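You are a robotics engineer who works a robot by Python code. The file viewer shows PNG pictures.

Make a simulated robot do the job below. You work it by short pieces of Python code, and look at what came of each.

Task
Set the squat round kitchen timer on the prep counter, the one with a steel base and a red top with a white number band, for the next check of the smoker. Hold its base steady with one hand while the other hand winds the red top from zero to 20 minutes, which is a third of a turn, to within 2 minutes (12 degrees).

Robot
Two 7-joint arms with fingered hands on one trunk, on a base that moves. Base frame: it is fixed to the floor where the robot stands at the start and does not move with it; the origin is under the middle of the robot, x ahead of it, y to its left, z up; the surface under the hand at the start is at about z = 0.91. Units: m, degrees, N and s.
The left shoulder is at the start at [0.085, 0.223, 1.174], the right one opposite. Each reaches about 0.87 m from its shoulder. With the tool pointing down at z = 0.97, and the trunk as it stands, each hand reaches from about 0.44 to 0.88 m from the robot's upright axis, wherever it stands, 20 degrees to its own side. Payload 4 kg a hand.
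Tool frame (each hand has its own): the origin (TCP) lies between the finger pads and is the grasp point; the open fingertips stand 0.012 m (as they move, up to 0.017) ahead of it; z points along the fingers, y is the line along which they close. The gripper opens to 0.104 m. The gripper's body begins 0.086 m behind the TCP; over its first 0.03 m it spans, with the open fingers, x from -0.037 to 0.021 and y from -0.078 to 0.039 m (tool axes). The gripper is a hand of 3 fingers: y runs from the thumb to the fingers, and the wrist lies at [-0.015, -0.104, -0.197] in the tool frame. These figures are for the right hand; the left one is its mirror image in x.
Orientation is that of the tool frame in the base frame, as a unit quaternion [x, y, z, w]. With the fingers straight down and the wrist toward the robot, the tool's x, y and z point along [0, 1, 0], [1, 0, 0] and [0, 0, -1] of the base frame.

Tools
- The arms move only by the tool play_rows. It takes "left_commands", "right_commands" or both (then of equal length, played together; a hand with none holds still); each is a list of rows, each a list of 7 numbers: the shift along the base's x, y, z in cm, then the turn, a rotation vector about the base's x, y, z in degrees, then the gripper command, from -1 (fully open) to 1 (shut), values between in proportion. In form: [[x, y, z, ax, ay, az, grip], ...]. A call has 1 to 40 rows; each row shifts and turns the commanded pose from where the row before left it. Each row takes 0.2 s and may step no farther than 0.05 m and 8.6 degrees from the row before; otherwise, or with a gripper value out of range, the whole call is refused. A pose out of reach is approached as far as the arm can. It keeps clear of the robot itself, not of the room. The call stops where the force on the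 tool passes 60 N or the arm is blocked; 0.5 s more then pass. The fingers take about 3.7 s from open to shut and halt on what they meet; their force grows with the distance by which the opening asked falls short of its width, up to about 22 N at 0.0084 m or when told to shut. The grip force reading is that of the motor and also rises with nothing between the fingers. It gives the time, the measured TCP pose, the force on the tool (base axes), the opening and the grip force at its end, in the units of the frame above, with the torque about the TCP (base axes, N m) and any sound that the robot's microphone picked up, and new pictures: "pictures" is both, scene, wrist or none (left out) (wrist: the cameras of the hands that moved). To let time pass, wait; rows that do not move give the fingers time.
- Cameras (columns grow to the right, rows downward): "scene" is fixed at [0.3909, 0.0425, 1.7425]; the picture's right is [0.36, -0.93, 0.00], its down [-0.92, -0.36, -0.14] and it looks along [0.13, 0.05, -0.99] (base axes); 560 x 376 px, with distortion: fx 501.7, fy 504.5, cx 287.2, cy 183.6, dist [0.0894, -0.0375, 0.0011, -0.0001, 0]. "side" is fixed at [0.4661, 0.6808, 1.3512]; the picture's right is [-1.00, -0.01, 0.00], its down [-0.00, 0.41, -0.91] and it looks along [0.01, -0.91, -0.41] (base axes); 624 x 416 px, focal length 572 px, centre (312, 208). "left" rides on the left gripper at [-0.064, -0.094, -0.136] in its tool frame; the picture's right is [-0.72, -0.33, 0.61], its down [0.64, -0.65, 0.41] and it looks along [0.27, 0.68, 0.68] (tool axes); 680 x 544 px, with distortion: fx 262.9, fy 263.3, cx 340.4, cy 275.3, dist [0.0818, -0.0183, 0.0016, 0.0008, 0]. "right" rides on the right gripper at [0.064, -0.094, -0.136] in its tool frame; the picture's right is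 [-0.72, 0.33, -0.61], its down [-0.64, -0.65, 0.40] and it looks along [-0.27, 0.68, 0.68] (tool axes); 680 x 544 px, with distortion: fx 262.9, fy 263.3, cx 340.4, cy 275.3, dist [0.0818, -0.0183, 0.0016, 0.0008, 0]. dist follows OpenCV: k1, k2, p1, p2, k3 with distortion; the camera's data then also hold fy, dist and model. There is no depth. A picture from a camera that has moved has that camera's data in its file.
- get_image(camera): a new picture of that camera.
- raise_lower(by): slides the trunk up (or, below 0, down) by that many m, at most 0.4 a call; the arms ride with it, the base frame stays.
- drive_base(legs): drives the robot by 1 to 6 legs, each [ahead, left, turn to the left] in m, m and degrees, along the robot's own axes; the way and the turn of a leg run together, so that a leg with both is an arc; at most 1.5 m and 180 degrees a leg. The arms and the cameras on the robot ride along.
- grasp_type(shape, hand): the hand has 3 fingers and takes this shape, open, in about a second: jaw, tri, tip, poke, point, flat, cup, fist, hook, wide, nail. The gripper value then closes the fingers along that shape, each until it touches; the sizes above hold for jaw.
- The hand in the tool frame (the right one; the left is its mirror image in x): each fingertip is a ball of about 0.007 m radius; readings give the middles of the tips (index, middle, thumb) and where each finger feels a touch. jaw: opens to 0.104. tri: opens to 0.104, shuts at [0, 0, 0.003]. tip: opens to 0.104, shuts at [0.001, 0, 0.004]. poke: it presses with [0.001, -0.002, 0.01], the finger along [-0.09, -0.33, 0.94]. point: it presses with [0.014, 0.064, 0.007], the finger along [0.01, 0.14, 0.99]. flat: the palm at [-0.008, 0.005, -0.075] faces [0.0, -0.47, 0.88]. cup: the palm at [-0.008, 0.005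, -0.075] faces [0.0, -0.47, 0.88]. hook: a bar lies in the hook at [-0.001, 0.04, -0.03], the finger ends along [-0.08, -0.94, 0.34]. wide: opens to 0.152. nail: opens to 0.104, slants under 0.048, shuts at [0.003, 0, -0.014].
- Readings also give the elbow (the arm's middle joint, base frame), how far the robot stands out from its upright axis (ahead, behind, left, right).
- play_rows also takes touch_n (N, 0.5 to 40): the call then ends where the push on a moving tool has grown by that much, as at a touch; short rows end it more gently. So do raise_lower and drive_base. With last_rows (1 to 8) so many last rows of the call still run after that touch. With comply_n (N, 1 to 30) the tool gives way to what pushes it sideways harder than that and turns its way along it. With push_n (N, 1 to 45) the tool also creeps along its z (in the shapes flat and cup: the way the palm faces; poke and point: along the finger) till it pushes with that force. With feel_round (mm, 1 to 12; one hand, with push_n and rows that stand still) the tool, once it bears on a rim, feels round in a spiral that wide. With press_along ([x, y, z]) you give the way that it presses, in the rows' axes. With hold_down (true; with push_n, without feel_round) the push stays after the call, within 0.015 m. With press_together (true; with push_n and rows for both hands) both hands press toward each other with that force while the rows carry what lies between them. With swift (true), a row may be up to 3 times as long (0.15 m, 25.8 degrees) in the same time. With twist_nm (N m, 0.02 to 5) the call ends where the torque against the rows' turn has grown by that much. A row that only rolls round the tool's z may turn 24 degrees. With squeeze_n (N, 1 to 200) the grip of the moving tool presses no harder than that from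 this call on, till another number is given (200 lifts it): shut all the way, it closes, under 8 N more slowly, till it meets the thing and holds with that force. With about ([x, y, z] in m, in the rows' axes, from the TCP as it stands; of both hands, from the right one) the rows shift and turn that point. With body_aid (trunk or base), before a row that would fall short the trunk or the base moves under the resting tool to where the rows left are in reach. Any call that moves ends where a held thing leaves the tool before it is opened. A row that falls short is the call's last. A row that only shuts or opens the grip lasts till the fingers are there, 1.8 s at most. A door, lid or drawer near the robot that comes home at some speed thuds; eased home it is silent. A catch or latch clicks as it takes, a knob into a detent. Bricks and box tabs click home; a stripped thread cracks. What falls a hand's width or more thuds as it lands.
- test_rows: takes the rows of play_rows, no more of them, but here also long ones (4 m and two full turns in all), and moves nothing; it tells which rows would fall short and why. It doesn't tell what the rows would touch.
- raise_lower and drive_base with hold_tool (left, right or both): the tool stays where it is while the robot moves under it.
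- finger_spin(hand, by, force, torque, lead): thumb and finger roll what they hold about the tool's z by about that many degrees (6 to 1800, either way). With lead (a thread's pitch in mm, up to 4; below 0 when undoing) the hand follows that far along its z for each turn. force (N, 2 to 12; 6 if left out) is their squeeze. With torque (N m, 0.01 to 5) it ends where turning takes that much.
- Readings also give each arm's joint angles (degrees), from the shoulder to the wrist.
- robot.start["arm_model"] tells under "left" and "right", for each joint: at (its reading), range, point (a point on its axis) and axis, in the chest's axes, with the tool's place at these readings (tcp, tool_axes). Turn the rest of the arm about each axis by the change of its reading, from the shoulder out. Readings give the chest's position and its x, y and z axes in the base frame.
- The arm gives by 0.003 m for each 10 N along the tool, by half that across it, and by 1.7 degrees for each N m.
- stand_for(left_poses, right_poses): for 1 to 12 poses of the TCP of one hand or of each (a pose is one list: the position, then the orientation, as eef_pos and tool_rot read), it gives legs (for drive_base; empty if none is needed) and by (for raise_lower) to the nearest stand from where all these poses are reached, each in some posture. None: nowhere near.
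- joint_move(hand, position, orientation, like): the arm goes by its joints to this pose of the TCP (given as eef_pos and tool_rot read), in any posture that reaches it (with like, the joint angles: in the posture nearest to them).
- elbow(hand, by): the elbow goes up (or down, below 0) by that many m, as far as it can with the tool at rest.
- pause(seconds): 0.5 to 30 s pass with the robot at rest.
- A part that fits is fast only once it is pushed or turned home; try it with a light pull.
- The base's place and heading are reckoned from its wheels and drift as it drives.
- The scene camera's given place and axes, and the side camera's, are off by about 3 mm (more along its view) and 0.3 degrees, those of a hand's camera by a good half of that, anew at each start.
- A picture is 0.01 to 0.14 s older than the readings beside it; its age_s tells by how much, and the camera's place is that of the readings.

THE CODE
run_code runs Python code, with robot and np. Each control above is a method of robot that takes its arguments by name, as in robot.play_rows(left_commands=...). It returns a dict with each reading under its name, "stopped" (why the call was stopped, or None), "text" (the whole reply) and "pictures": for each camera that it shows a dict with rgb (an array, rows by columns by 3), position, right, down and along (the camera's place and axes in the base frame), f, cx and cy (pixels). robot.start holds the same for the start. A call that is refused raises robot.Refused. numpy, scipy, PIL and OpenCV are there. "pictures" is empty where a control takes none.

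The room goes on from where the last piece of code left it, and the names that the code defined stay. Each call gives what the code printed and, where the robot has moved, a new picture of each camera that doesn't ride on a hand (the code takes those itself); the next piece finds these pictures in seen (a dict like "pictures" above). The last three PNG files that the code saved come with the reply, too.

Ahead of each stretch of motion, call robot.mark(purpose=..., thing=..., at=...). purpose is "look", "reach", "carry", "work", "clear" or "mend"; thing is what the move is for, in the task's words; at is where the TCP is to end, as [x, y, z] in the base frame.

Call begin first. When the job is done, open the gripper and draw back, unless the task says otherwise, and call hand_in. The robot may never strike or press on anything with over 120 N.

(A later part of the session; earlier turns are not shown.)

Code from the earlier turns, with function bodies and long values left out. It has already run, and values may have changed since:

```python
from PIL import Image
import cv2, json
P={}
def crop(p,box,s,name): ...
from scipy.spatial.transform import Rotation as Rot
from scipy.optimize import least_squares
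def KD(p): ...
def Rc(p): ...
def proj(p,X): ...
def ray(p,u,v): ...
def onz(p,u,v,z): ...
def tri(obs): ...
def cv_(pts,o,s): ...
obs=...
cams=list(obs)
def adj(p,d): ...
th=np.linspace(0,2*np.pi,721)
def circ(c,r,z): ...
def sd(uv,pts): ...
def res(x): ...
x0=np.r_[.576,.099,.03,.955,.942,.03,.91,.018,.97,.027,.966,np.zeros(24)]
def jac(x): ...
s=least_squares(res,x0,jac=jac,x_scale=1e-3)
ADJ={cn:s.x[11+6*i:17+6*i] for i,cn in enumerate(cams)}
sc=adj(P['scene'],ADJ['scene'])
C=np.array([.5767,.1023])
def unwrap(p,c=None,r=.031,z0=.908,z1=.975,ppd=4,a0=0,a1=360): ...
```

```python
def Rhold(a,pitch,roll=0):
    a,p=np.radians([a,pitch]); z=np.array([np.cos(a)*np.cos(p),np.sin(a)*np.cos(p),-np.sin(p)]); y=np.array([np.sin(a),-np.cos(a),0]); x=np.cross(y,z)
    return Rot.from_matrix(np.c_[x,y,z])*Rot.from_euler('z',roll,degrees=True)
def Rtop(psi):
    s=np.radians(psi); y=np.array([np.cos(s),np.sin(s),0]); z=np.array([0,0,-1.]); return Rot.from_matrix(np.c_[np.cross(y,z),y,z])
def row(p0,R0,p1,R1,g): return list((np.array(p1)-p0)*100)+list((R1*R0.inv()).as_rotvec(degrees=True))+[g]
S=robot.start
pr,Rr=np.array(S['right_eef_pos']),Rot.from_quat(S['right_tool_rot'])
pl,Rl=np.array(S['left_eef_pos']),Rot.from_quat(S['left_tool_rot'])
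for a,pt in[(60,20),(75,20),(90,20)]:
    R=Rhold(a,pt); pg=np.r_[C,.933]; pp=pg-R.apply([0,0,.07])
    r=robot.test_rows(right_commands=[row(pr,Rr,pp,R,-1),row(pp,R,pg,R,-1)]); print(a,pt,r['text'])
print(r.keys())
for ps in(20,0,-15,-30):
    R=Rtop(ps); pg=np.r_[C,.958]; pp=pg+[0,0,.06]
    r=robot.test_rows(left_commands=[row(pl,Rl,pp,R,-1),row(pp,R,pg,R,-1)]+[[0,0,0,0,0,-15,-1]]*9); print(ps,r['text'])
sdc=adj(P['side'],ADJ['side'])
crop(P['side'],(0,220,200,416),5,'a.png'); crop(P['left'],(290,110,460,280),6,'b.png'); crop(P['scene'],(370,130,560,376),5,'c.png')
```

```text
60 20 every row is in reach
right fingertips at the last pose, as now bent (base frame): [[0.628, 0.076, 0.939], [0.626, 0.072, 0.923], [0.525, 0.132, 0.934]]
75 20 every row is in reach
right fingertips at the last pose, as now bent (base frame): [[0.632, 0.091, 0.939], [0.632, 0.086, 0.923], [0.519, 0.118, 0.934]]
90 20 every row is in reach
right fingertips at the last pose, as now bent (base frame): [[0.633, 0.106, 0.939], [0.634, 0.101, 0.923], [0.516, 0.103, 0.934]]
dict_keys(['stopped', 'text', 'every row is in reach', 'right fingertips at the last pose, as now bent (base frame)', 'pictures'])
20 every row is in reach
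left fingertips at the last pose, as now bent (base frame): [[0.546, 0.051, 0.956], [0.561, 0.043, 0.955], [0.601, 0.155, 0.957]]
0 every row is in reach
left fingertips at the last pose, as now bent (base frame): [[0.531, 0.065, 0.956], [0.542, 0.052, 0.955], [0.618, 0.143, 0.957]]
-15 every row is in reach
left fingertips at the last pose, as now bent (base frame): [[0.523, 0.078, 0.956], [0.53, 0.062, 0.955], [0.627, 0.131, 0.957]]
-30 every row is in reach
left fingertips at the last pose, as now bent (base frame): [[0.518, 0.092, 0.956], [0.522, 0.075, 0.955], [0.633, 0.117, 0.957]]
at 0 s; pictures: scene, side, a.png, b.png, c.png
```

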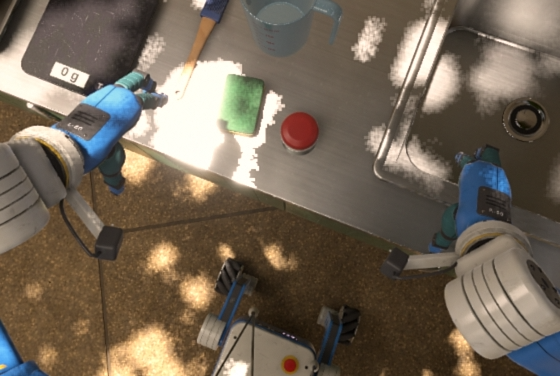

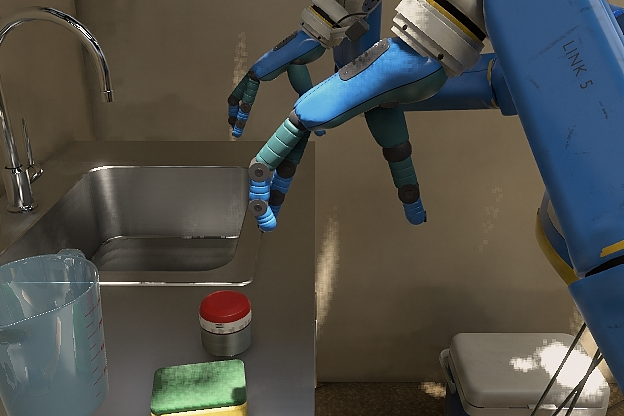

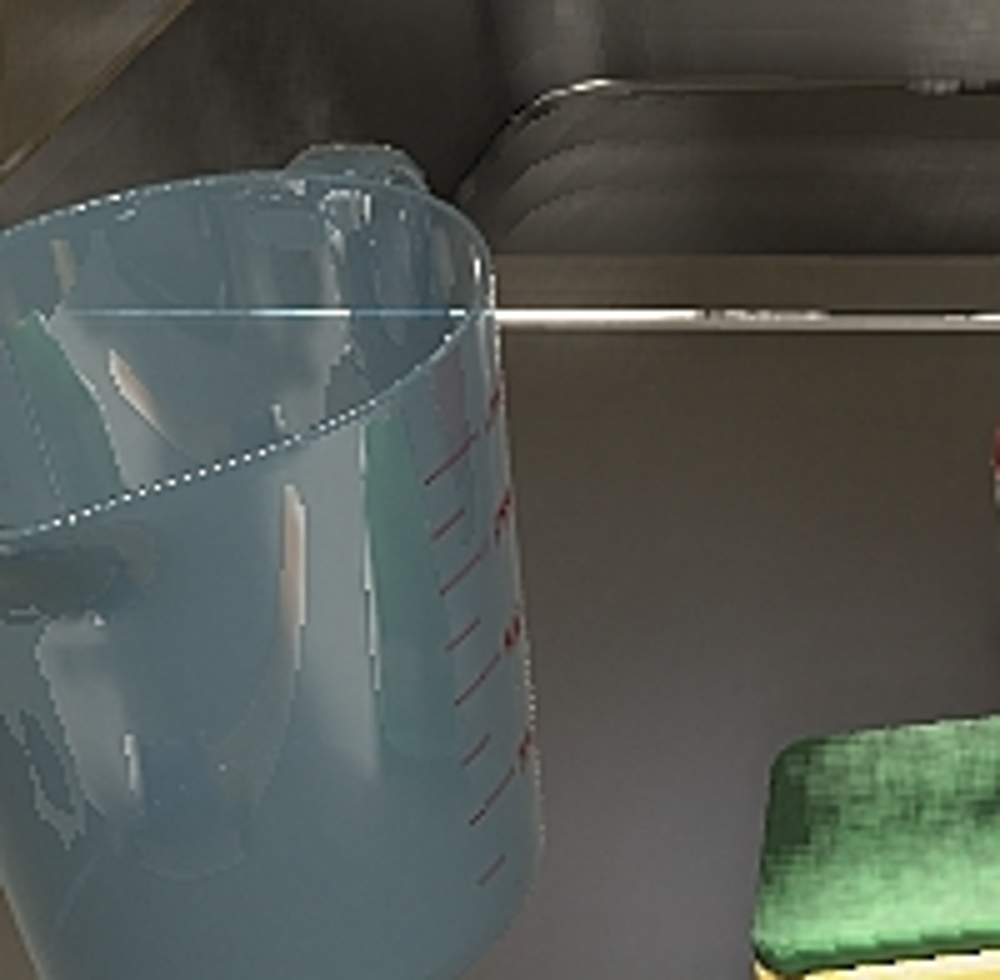

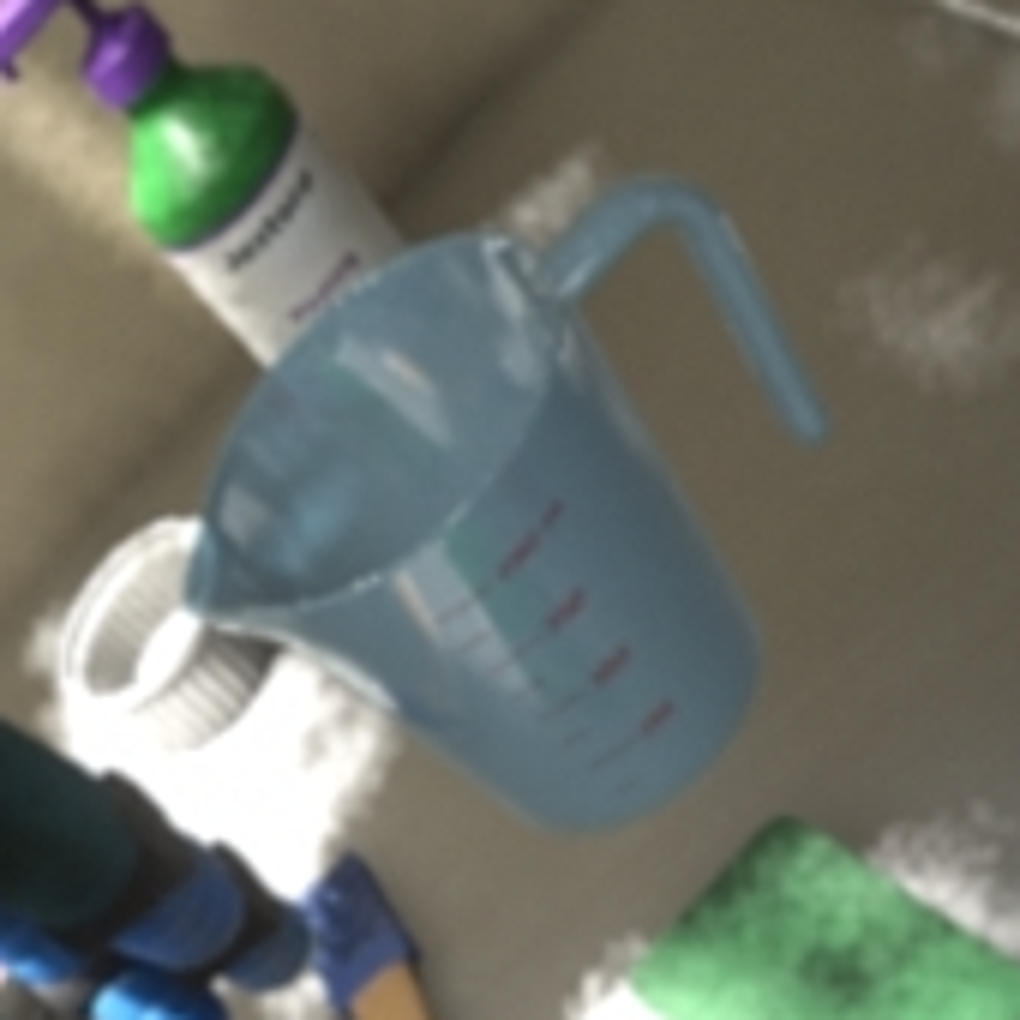

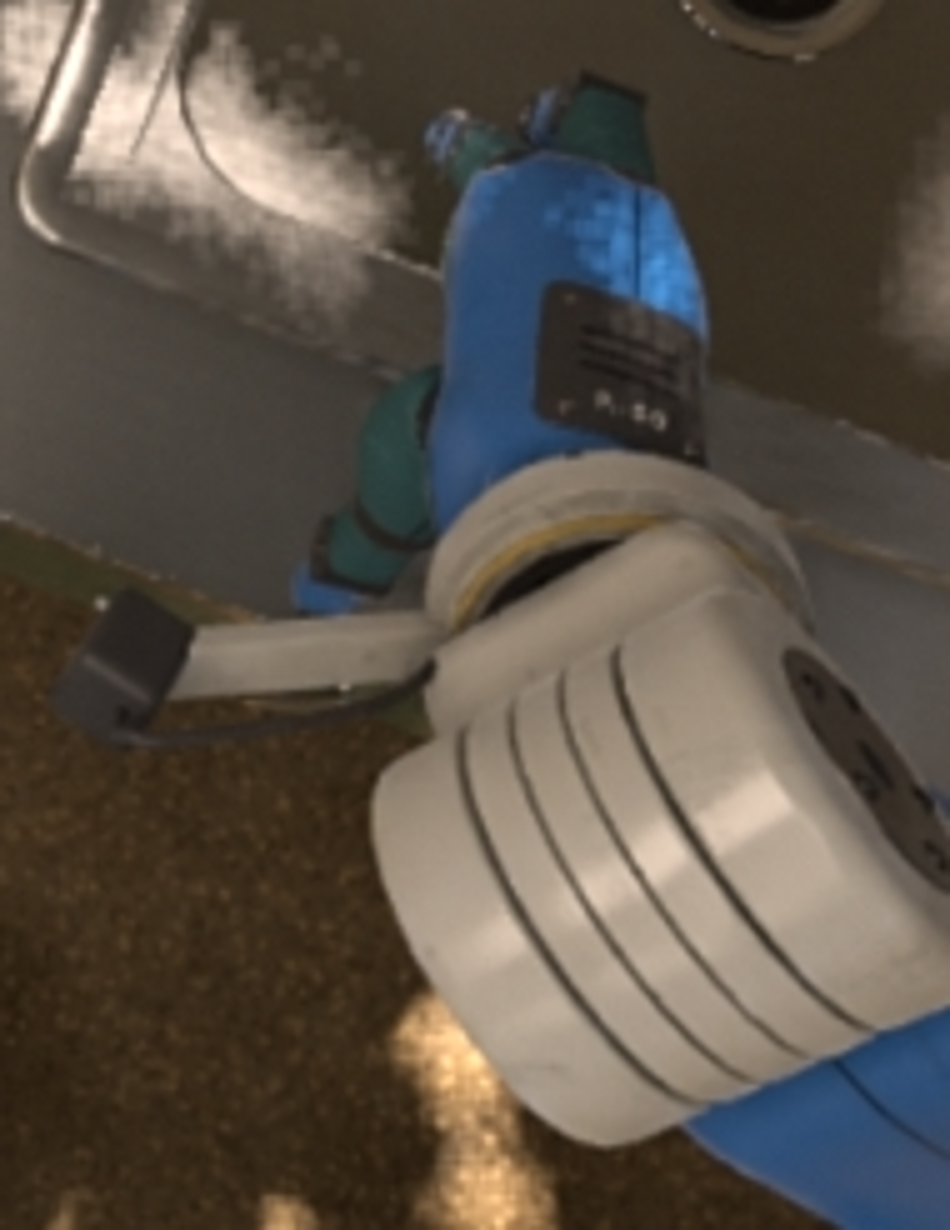

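```python
print('jug handle top',tri([(sc,130+830/4,30/4),(adj(P['left'],ADJ['left']),290+670/6,110+190/6),(sdc,350/5,220+150/5)]))
for z in(1.05,1.06,1.07,1.08): print(z,onz(sc,280,24,z),onz(sdc,98.5,276,z))
AM=S['arm_model']; CH=np.array(S['chest position']); CA=np.array(S['chest axes']).T
def fk(h,q,full=False):
    m=AM[h]; R=np.eye(3); t=np.zeros(3); pts=[];axs=[]
    for i in range(7):
        p=np.array(m['point'][i]);a=np.array(m['axis'][i]); pts.append(R@p+t);axs.append(R@a)
        Ri=Rot.from_rotvec(a*np.radians(q[i]-m['at'][i])).as_matrix(); t=R@(p-Ri@p)+t; R=R@Ri
    T=CH+CA@(R@np.array(m['tcp'])+t); RT=CA@R@np.array(m['tool_axes']).T
    if full: return T,RT,CH+np.array(pts)@CA.T,np.array(axs)@CA.T
    return T,RT
def ik(h,p,R,q0):
    rg=np.array(AM[h]['range']); q0=np.clip(q0,rg[:,0]+.01,rg[:,1]-.01)
    def f(q):
        T,RT=fk(h,q); return np.r_[(T-p)*1000,(Rot.from_matrix(RT)*R.inv()).as_rotvec(degrees=True)*3,(q-q0)*.03]
    s=least_squares(f,q0,bounds=(rg[:,0],rg[:,1])); return s.x,np.abs(s.fun[:6]).max()
def follow(h,q,p0,R0,p1,R1,n=10):
    rv=(R1*R0.inv()).as_rotvec()
    for t in np.linspace(0,1,n+1)[1:]: q,e=ik(h,p0+(p1-p0)*t,Rot.from_rotvec(rv*t)*R0,q)
    return q,e
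for a,pt in[(60,20),(70,20),(80,20)]:
    R=Rhold(a,pt); pg=np.r_[C,.933]
    q,e=follow('right',np.array(AM['right']['at']),pr,Rr,pg,R); T,RT,pts,axs=fk('right',q,True)
    print(a,q.round(),e.round(2),'elbow',pts[3],'wrist',pts[5],'ax6',axs[5],'cam',pg+R.apply([.064,-.094,-.136]), 'rot',(R*Rr.inv()).magnitude()*57.3)
q=np.array(AM['left']['at']);p0,R0=pl,Rl
for ps in(-20,-50,-80,-110,-140):
    R=Rtop(ps); pg=np.r_[C,.958]; q,e=follow('left',q,p0,R0,pg,R); p0,R0=pg,R;T,RT,pts,axs=fk('left',q,True)
    print(ps,q.round(),e.round(2),'elbow',pts[3],'wrist',pts[5],'ax6',axs[5],'cam',pg+R.apply([-.064,-.094,-.136]))
```

```text
jug handle top (array([0.7467, 0.1085, 1.0386]), [array([0.408 , 1.6637]), array([-1.9062, -1.8793]), array([0.5149, 2.2263])])
1.05 [0.6904 0.1778 1.05  ] [0.6881 0.1793 1.05  ]
1.06 [0.686  0.1759 1.06  ] [0.6807 0.196  1.06  ]
1.07 [0.6817 0.174  1.07  ] [0.6733 0.2127 1.07  ]
1.08 [0.6774 0.172  1.08  ] [0.666  0.2294 1.08  ]
60 [ 21.  11. -43. 109. -20. -53. 119.] 0.01 elbow [ 0.2129 -0.2557  0.8794] wrist [ 0.391  -0.0105  0.9862] ax6 [ 0.4407 -0.6365  0.633 ] cam [0.4423 0.0576 1.0397] rot 75.34875037687875
70 [ 20.  11. -36. 108.  -2. -44. 101.] 0.01 elbow [ 0.206  -0.2609  0.8769] wrist [ 0.4134 -0.041   0.9862] ax6 [ 0.5691 -0.7298  0.3788] cam [0.4521 0.0349 1.0397] rot 72.39066097969518
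80 [ 21.  13. -33. 105.  19. -39.  83.] 0.0 elbow [ 0.2172 -0.2742  0.884 ] wrist [ 0.4408 -0.0672  0.9862] ax6 [ 0.6767 -0.7301  0.0951] cam [0.4657 0.0143 1.0397] rot 70.55249632038326
-20 [ 46.  43. -34. 113.  45. -85.  37.] 0.0 elbow [0.3155 0.397  1.0324] wrist [0.4837 0.1522 1.1552] ax6 [-0.7227 -0.5902 -0.3596] cam [0.4665 0.0743 1.094 ]
-50 [ 46.  45. -32. 105.  67. -76.   1.] 0.0 elbow [0.3122 0.4081 1.0414] wrist [0.5211 0.192  1.1552] ax6 [-0.7765 -0.63   -0.0125] cam [0.4673 0.1332 1.094 ]
-80 [ 50.  42. -31.  92.  86. -82. -35.] 0.0 elbow [0.3305 0.3899 1.0498] wrist [0.5734 0.2077 1.1552] ax6 [-0.7223 -0.5973  0.3486] cam [0.4973 0.1838 1.094 ]
-110 [ 58.  37. -34.  76.  96. -96. -67.] 0.0 elbow [0.3604 0.3526 1.0676] wrist [0.6266 0.1952 1.1552] ax6 [-0.6218 -0.5547  0.5529] cam [0.5487 0.2125 1.094 ]
-140 [  66.   30.  -39.   61.   98. -111.  -96.] 0.0 elbow [0.3875 0.3053 1.0941] wrist [0.6664 0.1578 1.1552] ax6 [-0.5469 -0.585   0.5989] cam [0.6076 0.2117 1.094 ]
at 0 s; pictures: none, as the robot has not moved
```

```python
def ease(n,ramp=.3):
    t=(np.arange(n)+.5)/n; v=np.minimum(1,np.minimum(t,1-t)/ramp); return np.r_[0,np.cumsum(v)/v.sum()]
def path(p0,R0,p1,R1,g0,g1,n):
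    s=ease(n); rv=(R1*R0.inv()).as_rotvec(degrees=True); d=(np.array(p1)-np.array(p0))*100
    return [[float(x) for x in np.r_[d*(b-a),rv*(b-a),g0+(g1-g0)*b]] for a,b in zip(s[:-1],s[1:])]
RH=Rhold(60,12); pgR=np.r_[C,.932]-RH.apply([0,0,.003]); ppR=pgR-RH.apply([0,0,.06])+[0,0,.005]
PSI=-10; RL=Rtop(PSI); pgL=np.r_[C,.962]; ppL=np.r_[C,1.025]
G=-.65
rowsR=path(pr,Rr,ppR,RH,-1,G,16); rowsL=path(pl,Rl,ppL,RL,-1,G,16)
Z=lambda g:[0,0,0,0,0,0,g]
r=robot.test_rows(right_commands=rowsR+[row(ppR,RH,pgR,RH,G),Z(-.17),Z(-.17),Z(-.17)]+[Z(-.17)]*9,left_commands=rowsL+[Z(G),Z(G),row(ppL,RL,pgL,RL,G),Z(-.19)]+[[0,0,0,0,0,-15,-.19]]*9)
print(r['text']); print(pgR,ppR)
q=np.array(AM['right']['at']);p,R=pr.copy(),Rr
for w in rowsR+[row(ppR,RH,pgR,RH,G)]:
    p=p+np.array(w[:3])/100;R=Rot.from_rotvec(w[3:6],degrees=True)*R;q,e=ik('right',p,R,q);T,RT,pts,axs=fk('right',q,True)
    print(q.round(),'el',pts[3],'wr',pts[5],'l5',pts[5]-.07*axs[5],np.linalg.norm(w[3:6]).round(1))
```

```text
every row is in reach
left fingertips at the last pose, as now bent (base frame): [[0.525, 0.073, 0.96], [0.534, 0.059, 0.959], [0.624, 0.135, 0.96]]
right fingertips at the last pose, as now bent (base frame): [[0.626, 0.073, 0.939], [0.625, 0.07, 0.922], [0.523, 0.129, 0.934]]
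[0.5752 0.0998 0.9326] [0.5459 0.0489 0.9501]
[  64.   45.  -27.  121.   55. -114.   63.] el [ 0.36   -0.3841  1.1202] wr [ 0.4176 -0.1332  1.3126] l5 [ 0.3682 -0.1003  1.2756] 0.8
[  62.   45.  -27.  122.   54. -113.   64.] el [ 0.3579 -0.3846  1.1129] wr [ 0.4161 -0.1346  1.3062] l5 [ 0.3667 -0.1013  1.2693] 2.3
[  60.   44.  -26.  123.   52. -111.   67.] el [ 0.3541 -0.3853  1.1003] wr [ 0.4134 -0.1365  1.2948] l5 [ 0.3642 -0.1028  1.2582] 3.8
[  57.   43.  -26.  125.   50. -108.   70.] el [ 0.3476 -0.3859  1.0821] wr [ 0.4094 -0.1387  1.2779] l5 [ 0.3607 -0.1041  1.2415] 5.4
[  52.   42.  -25.  127.   45. -104.   75.] el [ 0.3374 -0.3858  1.0578] wr [ 0.404  -0.1404  1.2543] l5 [ 0.3561 -0.1045  1.2181] 6.9
[ 47.  40. -25. 129.  40. -98.  79.] el [ 0.3239 -0.3843  1.0311] wr [ 0.398  -0.1407  1.2271] l5 [ 0.3513 -0.103   1.1911] 7.4
[ 42.  38. -26. 131.  34. -93.  83.] el [ 0.3076 -0.3809  1.0039] wr [ 0.3918 -0.139   1.198 ] l5 [ 0.3466 -0.0994  1.1622] 7.4
[ 37.  35. -27. 132.  27. -87.  87.] el [ 0.2884 -0.3751  0.9767] wr [ 0.3857 -0.1353  1.1672] l5 [ 0.3422 -0.0934  1.1316] 7.4
[ 31.  33. -29. 132.  20. -81.  91.] el [ 0.2663 -0.3663  0.95  ] wr [ 0.3797 -0.1292  1.1349] l5 [ 0.3383 -0.085   1.0997] 7.4
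[ 26.  29. -31. 131.  12. -73.  95.] el [ 0.2414 -0.354   0.9245] wr [ 0.3739 -0.1207  1.1014] l5 [ 0.3348 -0.0741  1.0668] 7.4
[ 21.  25. -33. 129.   4. -66.  99.] el [ 0.2143 -0.3375  0.9011] wr [ 0.3686 -0.1097  1.0672] l5 [ 0.332  -0.0607  1.033 ] 7.4
[ 16.  21. -34. 126.  -3. -58. 104.] el [ 0.1872 -0.3176  0.8819] wr [ 0.364  -0.0969  1.0345] l5 [ 0.3301 -0.0458  1.0008] 6.9
[ 12.  17. -35. 123. -10. -51. 107.] el [ 0.1654 -0.2987  0.8691] wr [ 0.3609 -0.0855  1.009 ] l5 [ 0.3292 -0.0328  0.9755] 5.4
[  9.  14. -35. 121. -14. -46. 109.] el [ 0.1495 -0.283   0.8614] wr [ 0.3589 -0.0764  0.9908] l5 [ 0.3289 -0.0227  0.9574] 3.8
[  8.  12. -35. 119. -17. -43. 111.] el [ 0.1399 -0.2727  0.8575] wr [ 0.3578 -0.0706  0.9799] l5 [ 0.3289 -0.0163  0.9465] 2.3
[  7.  11. -35. 119. -17. -42. 112.] el [ 0.1367 -0.269   0.8563] wr [ 0.3574 -0.0686  0.9763] l5 [ 0.3289 -0.0141  0.9429] 0.8
[ 11.   3. -36. 107. -23. -39. 114.] el [ 0.1591 -0.2212  0.8584] wr [ 0.3868 -0.0178  0.9588] l5 [0.3584 0.0355 0.9234] 0.0
at 0 s; pictures: scene, side
```

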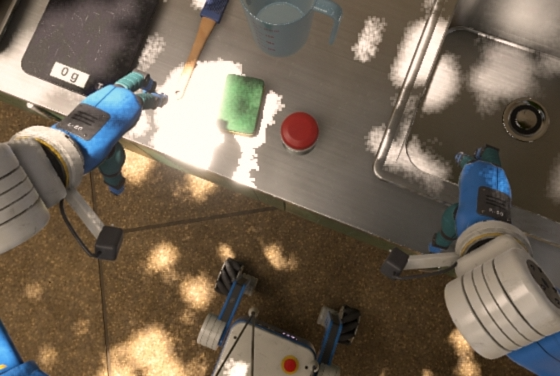

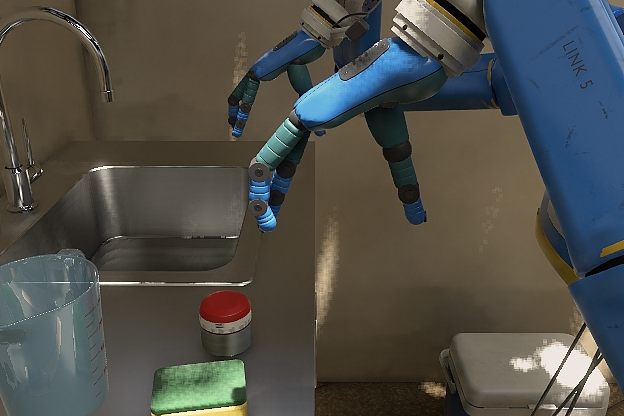

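```python
robot.mark(purpose="reach",thing="kitchen timer: right hand to its steel base, left hand over its red top",at=[float(x) for x in pgR])
r=robot.play_rows(right_commands=rowsR,left_commands=rowsL,pictures="both")
print(r['text']); r1=r; P1=dict(r['pictures']); print(P1.keys())
Image.fromarray(np.hstack([P1['left']['rgb'],P1['right']['rgb']])).save('a.png')
def tcrop(p,name,pad=25,W=1100):
    uv=np.vstack([proj(p,circ(C,.032,z)) for z in(.91,.97)]); lo=(uv.min(0)-pad).astype(int); hi=(uv.max(0)+pad).astype(int)
    s=int(W//(hi-lo).max()); crop(p,(*lo,*hi),s,name); print(name,'origin',lo,'scale',s)
tcrop(P1['right'],'b.png'); tcrop(P1['left'],'c.png')
```

```text
clock: 4.5
left_eef_pos: [0.5764, 0.1012, 1.0254]
left_tool_rot: [0.764, 0.645, -0.001, 0.003]
left_wrist_force: [-0.4, 0.4, -0.1]
left_moment: [-0.01, 0.0, 0.0]
left_finger_gap: 0.0853
left_finger_force: 0.0
left_shape: jaw
left_fingertips: [[-0.0059, 0.0494, 0.0041], [0.01, 0.0498, 0.0038], [-0.0002, -0.0514, 0.0034]]
left_joint angles: [60.0, 49.2, -40.7, 114.5, 51.8, -91.2, 53.9]
left_elbow: [0.3432, 0.4032, 1.1063]
right_eef_pos: [0.5444, 0.0467, 0.9515]
right_tool_rot: [0.674, 0.39, 0.543, -0.314]
right_wrist_force: [0.2, -0.9, 0.1]
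right_moment: [0.02, -0.01, 0.04]
right_finger_gap: 0.0844
right_finger_force: 0.1
right_shape: jaw
right_fingertips: [[0.0063, 0.05, 0.0048], [-0.0113, 0.0507, 0.0046], [-0.0006, -0.0507, 0.0035]]
right_joint angles: [11.9, 18.5, -40.1, 120.4, -20.6, -45.8, 122.8]
right_elbow: [0.1627, -0.3048, 0.8702]
left joints allow a turn about the tool's z of: [200.0, -130.0]
right joints allow a turn about the tool's z of: [80.0, -310.0]
trunk travel left (down, up): [-0.583, 0.357]
robot x, y, heading: [0.0011, 0.0016, -0.1]
stands out: [0.652, 0.304, 0.48, 0.376]
chest position: [0.0031, 0.0005, 1.1673]
chest axes: [[1.0, 0.0, -0.0023], [0.0, 1.0, -0.0005], [0.0023, 0.0005, 1.0]]
dict_keys(['scene', 'right', 'left'])
b.png origin [194 269] scale 6
c.png origin [331 282] scale 7
at 4 s; pictures: scene, side, a.png, b.png, c.png
```

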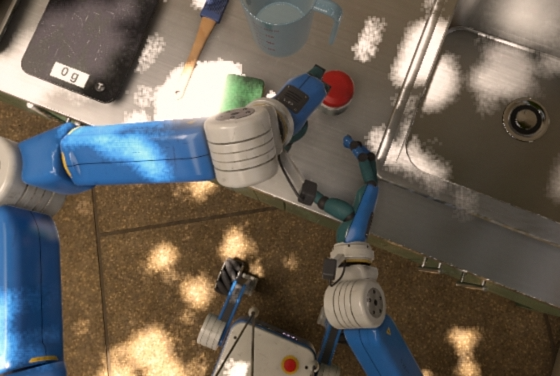

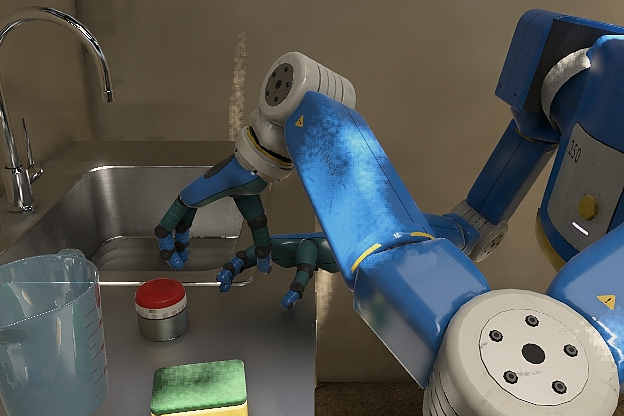

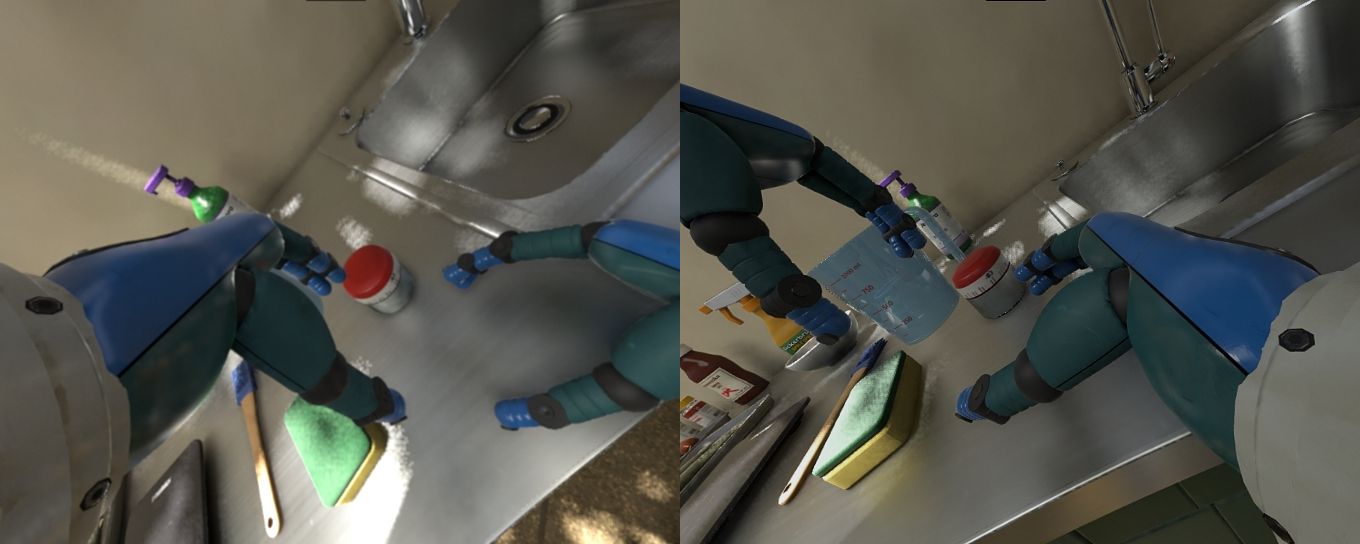

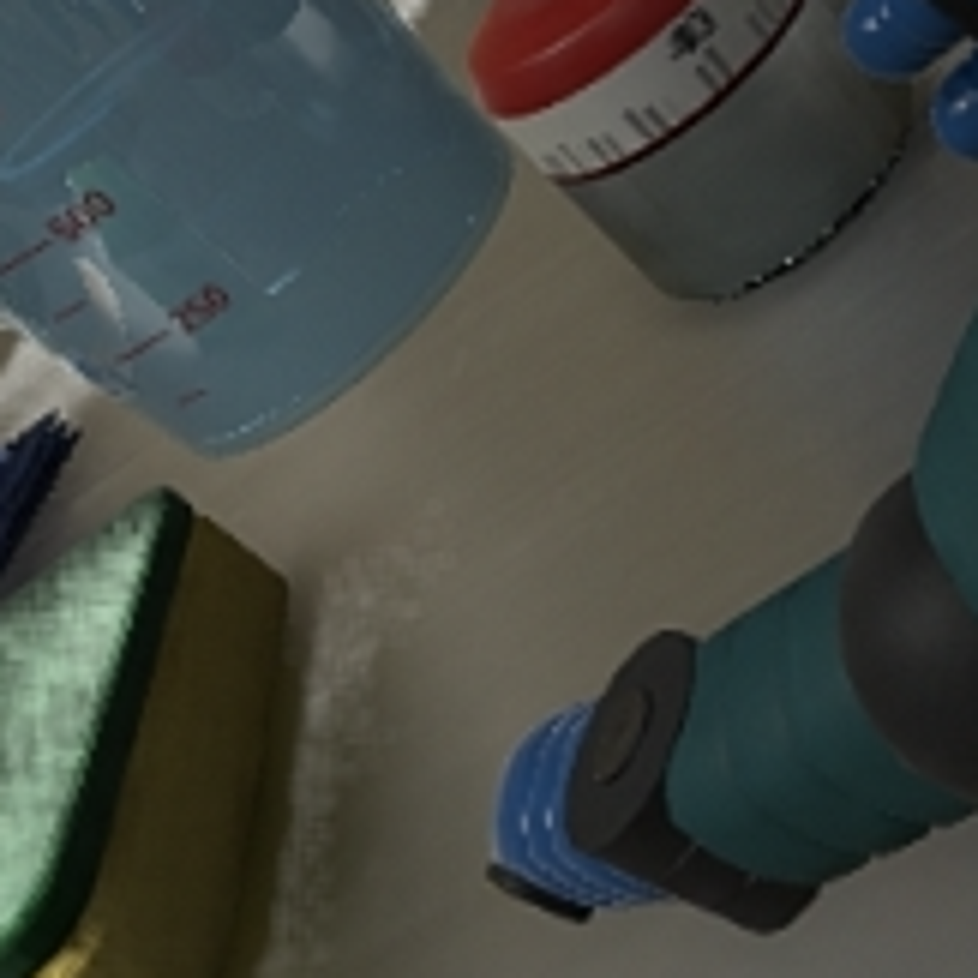

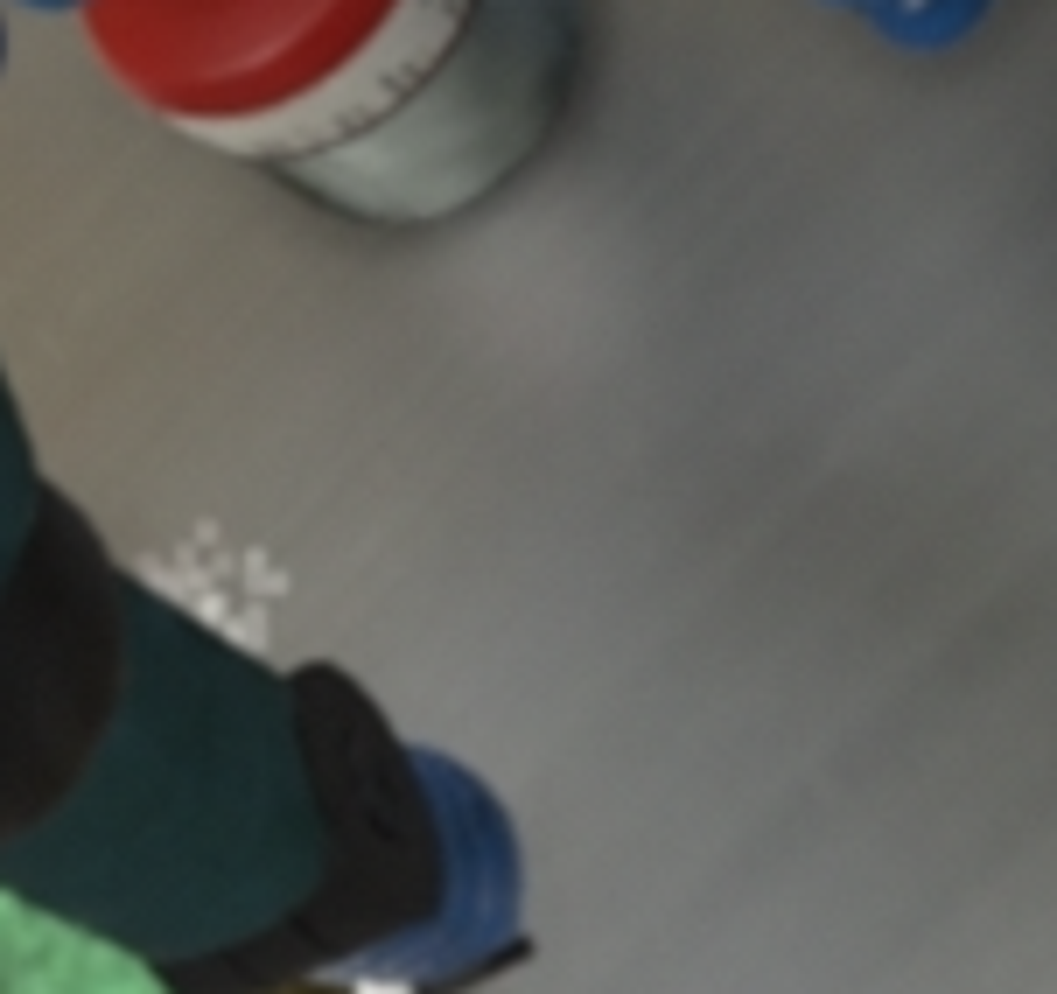

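```python
P0=P; ADJ0=ADJ
P2={c:robot.get_image(camera=c)['pictures'][c] for c in ['scene','side','left','right']}
def redmask(p,uv,rad):
    im=p['rgb'].astype(float); m=((im[...,0]>1.9*im[...,1])&(im[...,0]>1.9*im[...,2])&(im[...,0]>45)).astype(np.uint8)
    yy,xx=np.mgrid[:m.shape[0],:m.shape[1]]; m&=((xx-uv[0])**2+(yy-uv[1])**2<rad**2); return m
for nm,p in(('after move',P1['scene']),('seen',seen['scene']),('now',P2['scene'])):
    m=redmask(p,(337,90),30); print(nm,np.argwhere(m).mean(0)[::-1],m.sum())
print(onz(sdc,160,289,.972),onz(sc,335,86,.972))
C=onz(sdc,160,289,.972)[:2]
tcrop(P2['right'],'a.png',15); tcrop(P2['left'],'b.png',15); tcrop(P2['side'],'c.png',15)
```

```text
after move [337.5475  88.1993] 853
seen [337.5258  88.1698] 854
now [337.5205  88.1923] 853
[0.6591 0.0793 0.972 ] [0.6602 0.0741 0.972 ]
a.png origin [247 230] scale 9
b.png origin [318 227] scale 10
c.png origin [118 262] scale 11
at 4 s; pictures: a.png, b.png, c.png
```

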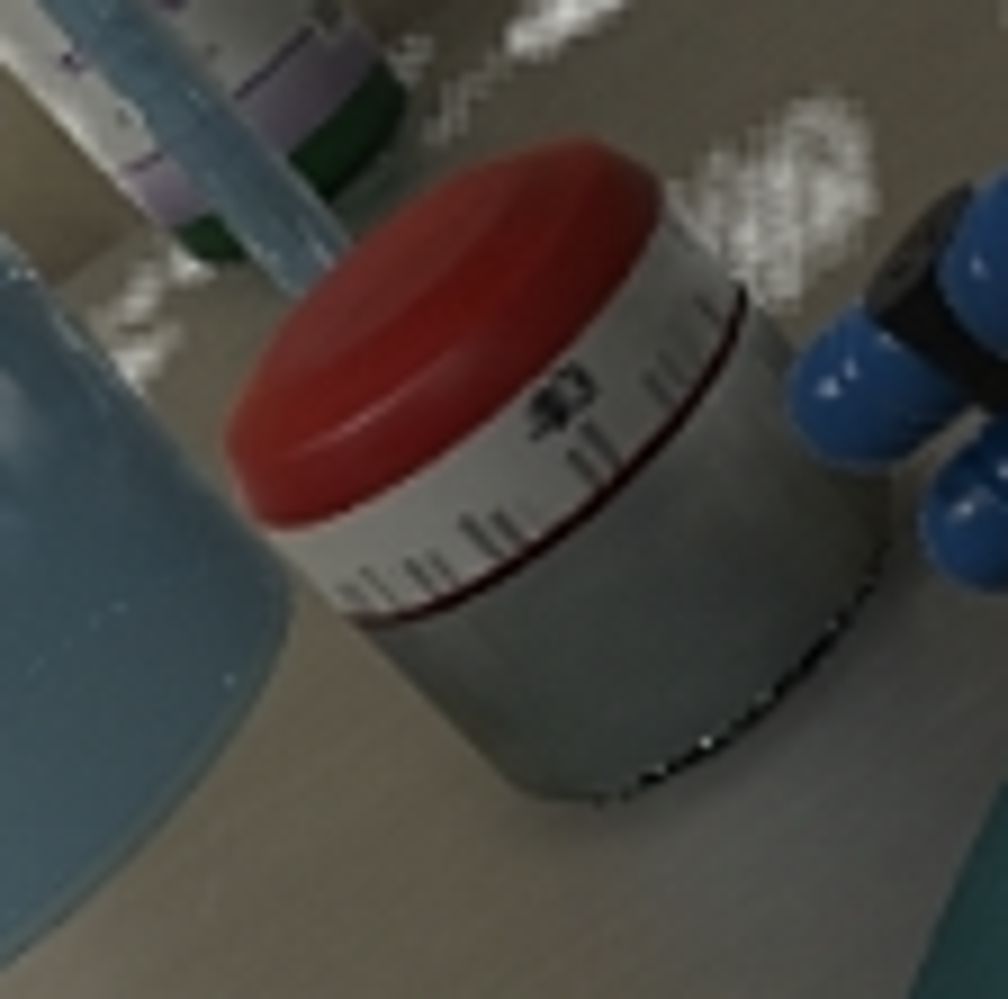

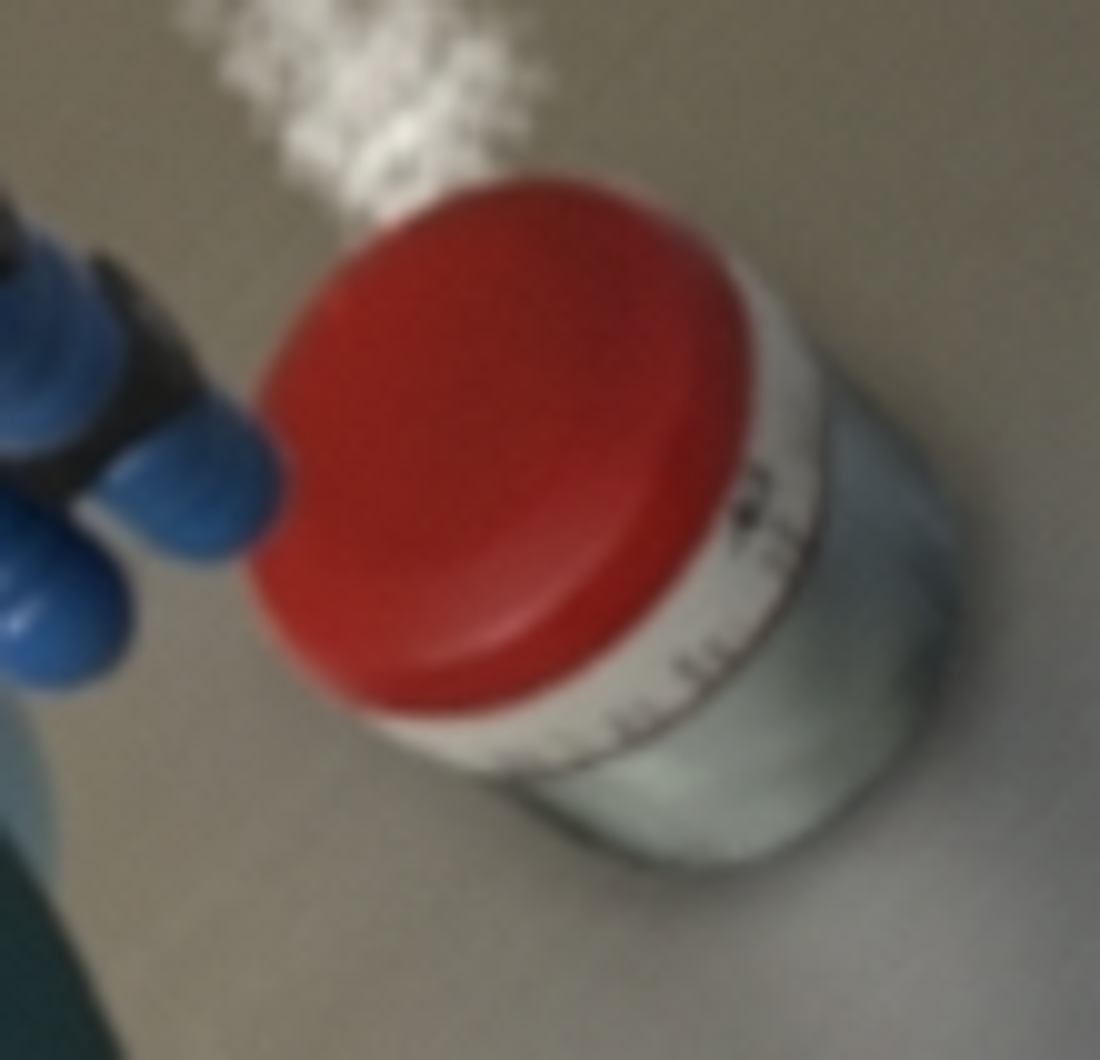

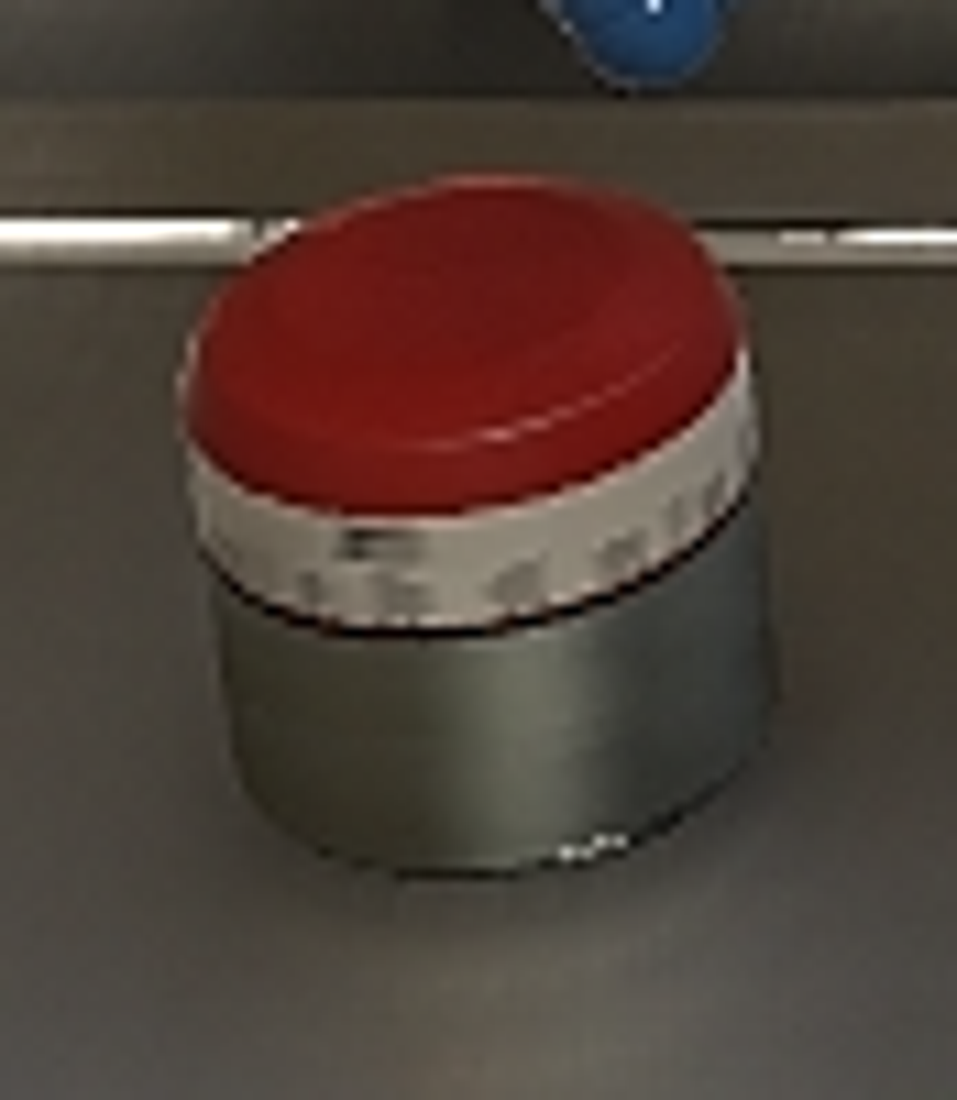

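```python
obs2={
'right':{k:cv_(v,(247,230),9) for k,v in dict(
A=[(255,518),(300,527),(370,500),(450,450),(530,385),(600,312),(645,252),(664,205)],
B=[(365,618),(420,606),(490,572),(570,515),(640,450),(700,380),(738,305)],
C=[(540,795),(610,802),(690,765),(760,715),(830,645),(875,580)],
D=[(330,358),(400,322),(460,265),(505,195)],
E=[(310,445),(380,408),(430,372)]).items()},
'left':{k:cv_(v,(318,227),10) for k,v in dict(
A=[(370,708),(450,718),(540,695),(630,635),(700,550),(745,450),(757,360),(738,285)],
B=[(520,778),(600,762),(690,708),(760,630),(810,540),(830,450),(825,380)],
C=[(620,855),(700,872),(790,845),(870,780),(930,690),(958,600),(955,530)]).items()},
'side':{k:cv_(v,(118,262),11) for k,v in dict(
A=[(190,440),(240,487),(320,512),(420,519),(520,505),(620,468),(700,412),(742,350)],
B=[(210,550),(260,598),(340,624),(440,628),(540,612),(640,575),(715,522),(755,470)],
C=[(245,780),(310,845),(400,873),(480,877),(570,862),(660,822),(735,765),(772,700)],
E=[(420,447),(500,435),(570,412),(660,362),(300,225),(400,186)]).items()}}
def res2(x):
    rings=dict(A=(x[2],x[3]),B=(x[2],x[4]),C=(x[5],x[6]),D=(x[7],x[8]),E=(x[9],x[10])); out=list(res(x[:35]))
    for i,cn in enumerate(cams):
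        if cn in obs2:
            p=adj(P2[cn],x[11+6*i:17+6*i]) if cn=='side' else adj(P2[cn],x[37:43] if cn=='right' else x[43:49])
            for k,pts in obs2[cn].items(): out+=list(sd(proj(p,circ(x[35:37],*rings[k])),pts)/.5)
    # a hand camera's mount error is fixed in the tool frame
    for cn,i,d in(('right',1,x[37:43]),('left',2,x[43:49])):
        M=Rc(P2[cn]).T@Rc(P0[cn]); d0=x[11+6*i:17+6*i]
        out+=list((d[:3]-M@d0[:3])/.0006)+list((d[3:]-M@d0[3:])/.0015)
    return np.array(out)
def njac(f):
    def J(x): return np.array([(f(x+e)-f(x-e))/2e-4 for e in np.eye(len(x))*1e-4]).T
    return J
s2=least_squares(res2,np.r_[s.x,C,np.zeros(12)],jac=njac(res2),x_scale=1e-3,max_nfev=15)
sig=np.sqrt(np.diag(np.linalg.inv(s2.jac.T@s2.jac)))
print(s2.x[:11],s2.x[35:37],s2.cost);print(sig[:11],sig[35:37]);print(s2.x[11:35].reshape(4,6),s2.x[37:].reshape(2,6))
C=s2.x[35:37].copy()
A2={'side':s2.x[11:17],'scene':s2.x[29:35],'right':s2.x[37:43],'left':s2.x[43:49]}; Q={c:adj(P2[c],A2[c]) for c in A2}
r0c=adj(P0['right'],s2.x[17:23]); l0c=adj(P0['left'],s2.x[23:29])
print('handle tip',tri([(Q['scene'],331,43),(l0c,425,181),(r0c,195,141)]))
print('handle bend',tri([(Q['scene'],338,12),(l0c,406,144),(r0c,214,76)]))
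for n,(u,v) in dict(e1=(315,200),e2=(316,300),e3=(316,380)).items(): print(n,onz(Q['side'],u,v,s2.x[6]))
Image.fromarray(np.vstack([unwrap(Q[c]) for c in('side','left','right')])).save('a.png')
crop(P2['side'],(130,130,370,350),5,'b.png'); crop(P2['scene'],(220,0,420,340),4,'c.png')
```

```text
[0.5763 0.102  0.0311 0.9596 0.945  0.0301 0.9109 0.0192 0.9711 0.0276 0.9666] [0.6612 0.0742] 56.975943824291896
[0.0011 0.0006 0.0002 0.0012 0.0012 0.0002 0.0013 0.0001 0.0011 0.0001 0.0012] [0.0012 0.0006]
[[ 0.0005 -0.0017 -0.0011  0.0027  0.0024  0.0002]
 [-0.0004 -0.0012 -0.0003 -0.0011  0.002  -0.0008]
 [ 0.0002  0.0002 -0.0009  0.0011  0.0004 -0.0006]
 [-0.0012  0.0024  0.0002  0.0063  0.0026  0.0016]] [[-0.0004  0.0007 -0.0012 -0.0001  0.0014  0.0025]
 [ 0.0007 -0.0004 -0.0005  0.0002 -0.0009 -0.0014]]
handle tip (array([0.7367, 0.1075, 0.947 ]), [array([ 0.0326, -1.6198]), array([ 0.8364, -1.0768]), array([-2.1956,  0.5969])])
handle bend (array([0.7403, 0.1072, 1.037 ]), [array([-0.9639,  1.4271]), array([-3.8049, -3.1375]), array([-1.0557,  5.925 ])])
e1 [ 0.4693 -0.3383  0.9109]
e2 [0.4663 0.0104 0.9109]
e3 [0.4658 0.1721 0.9109]
at 4 s; pictures: a.png, b.png, c.png
```

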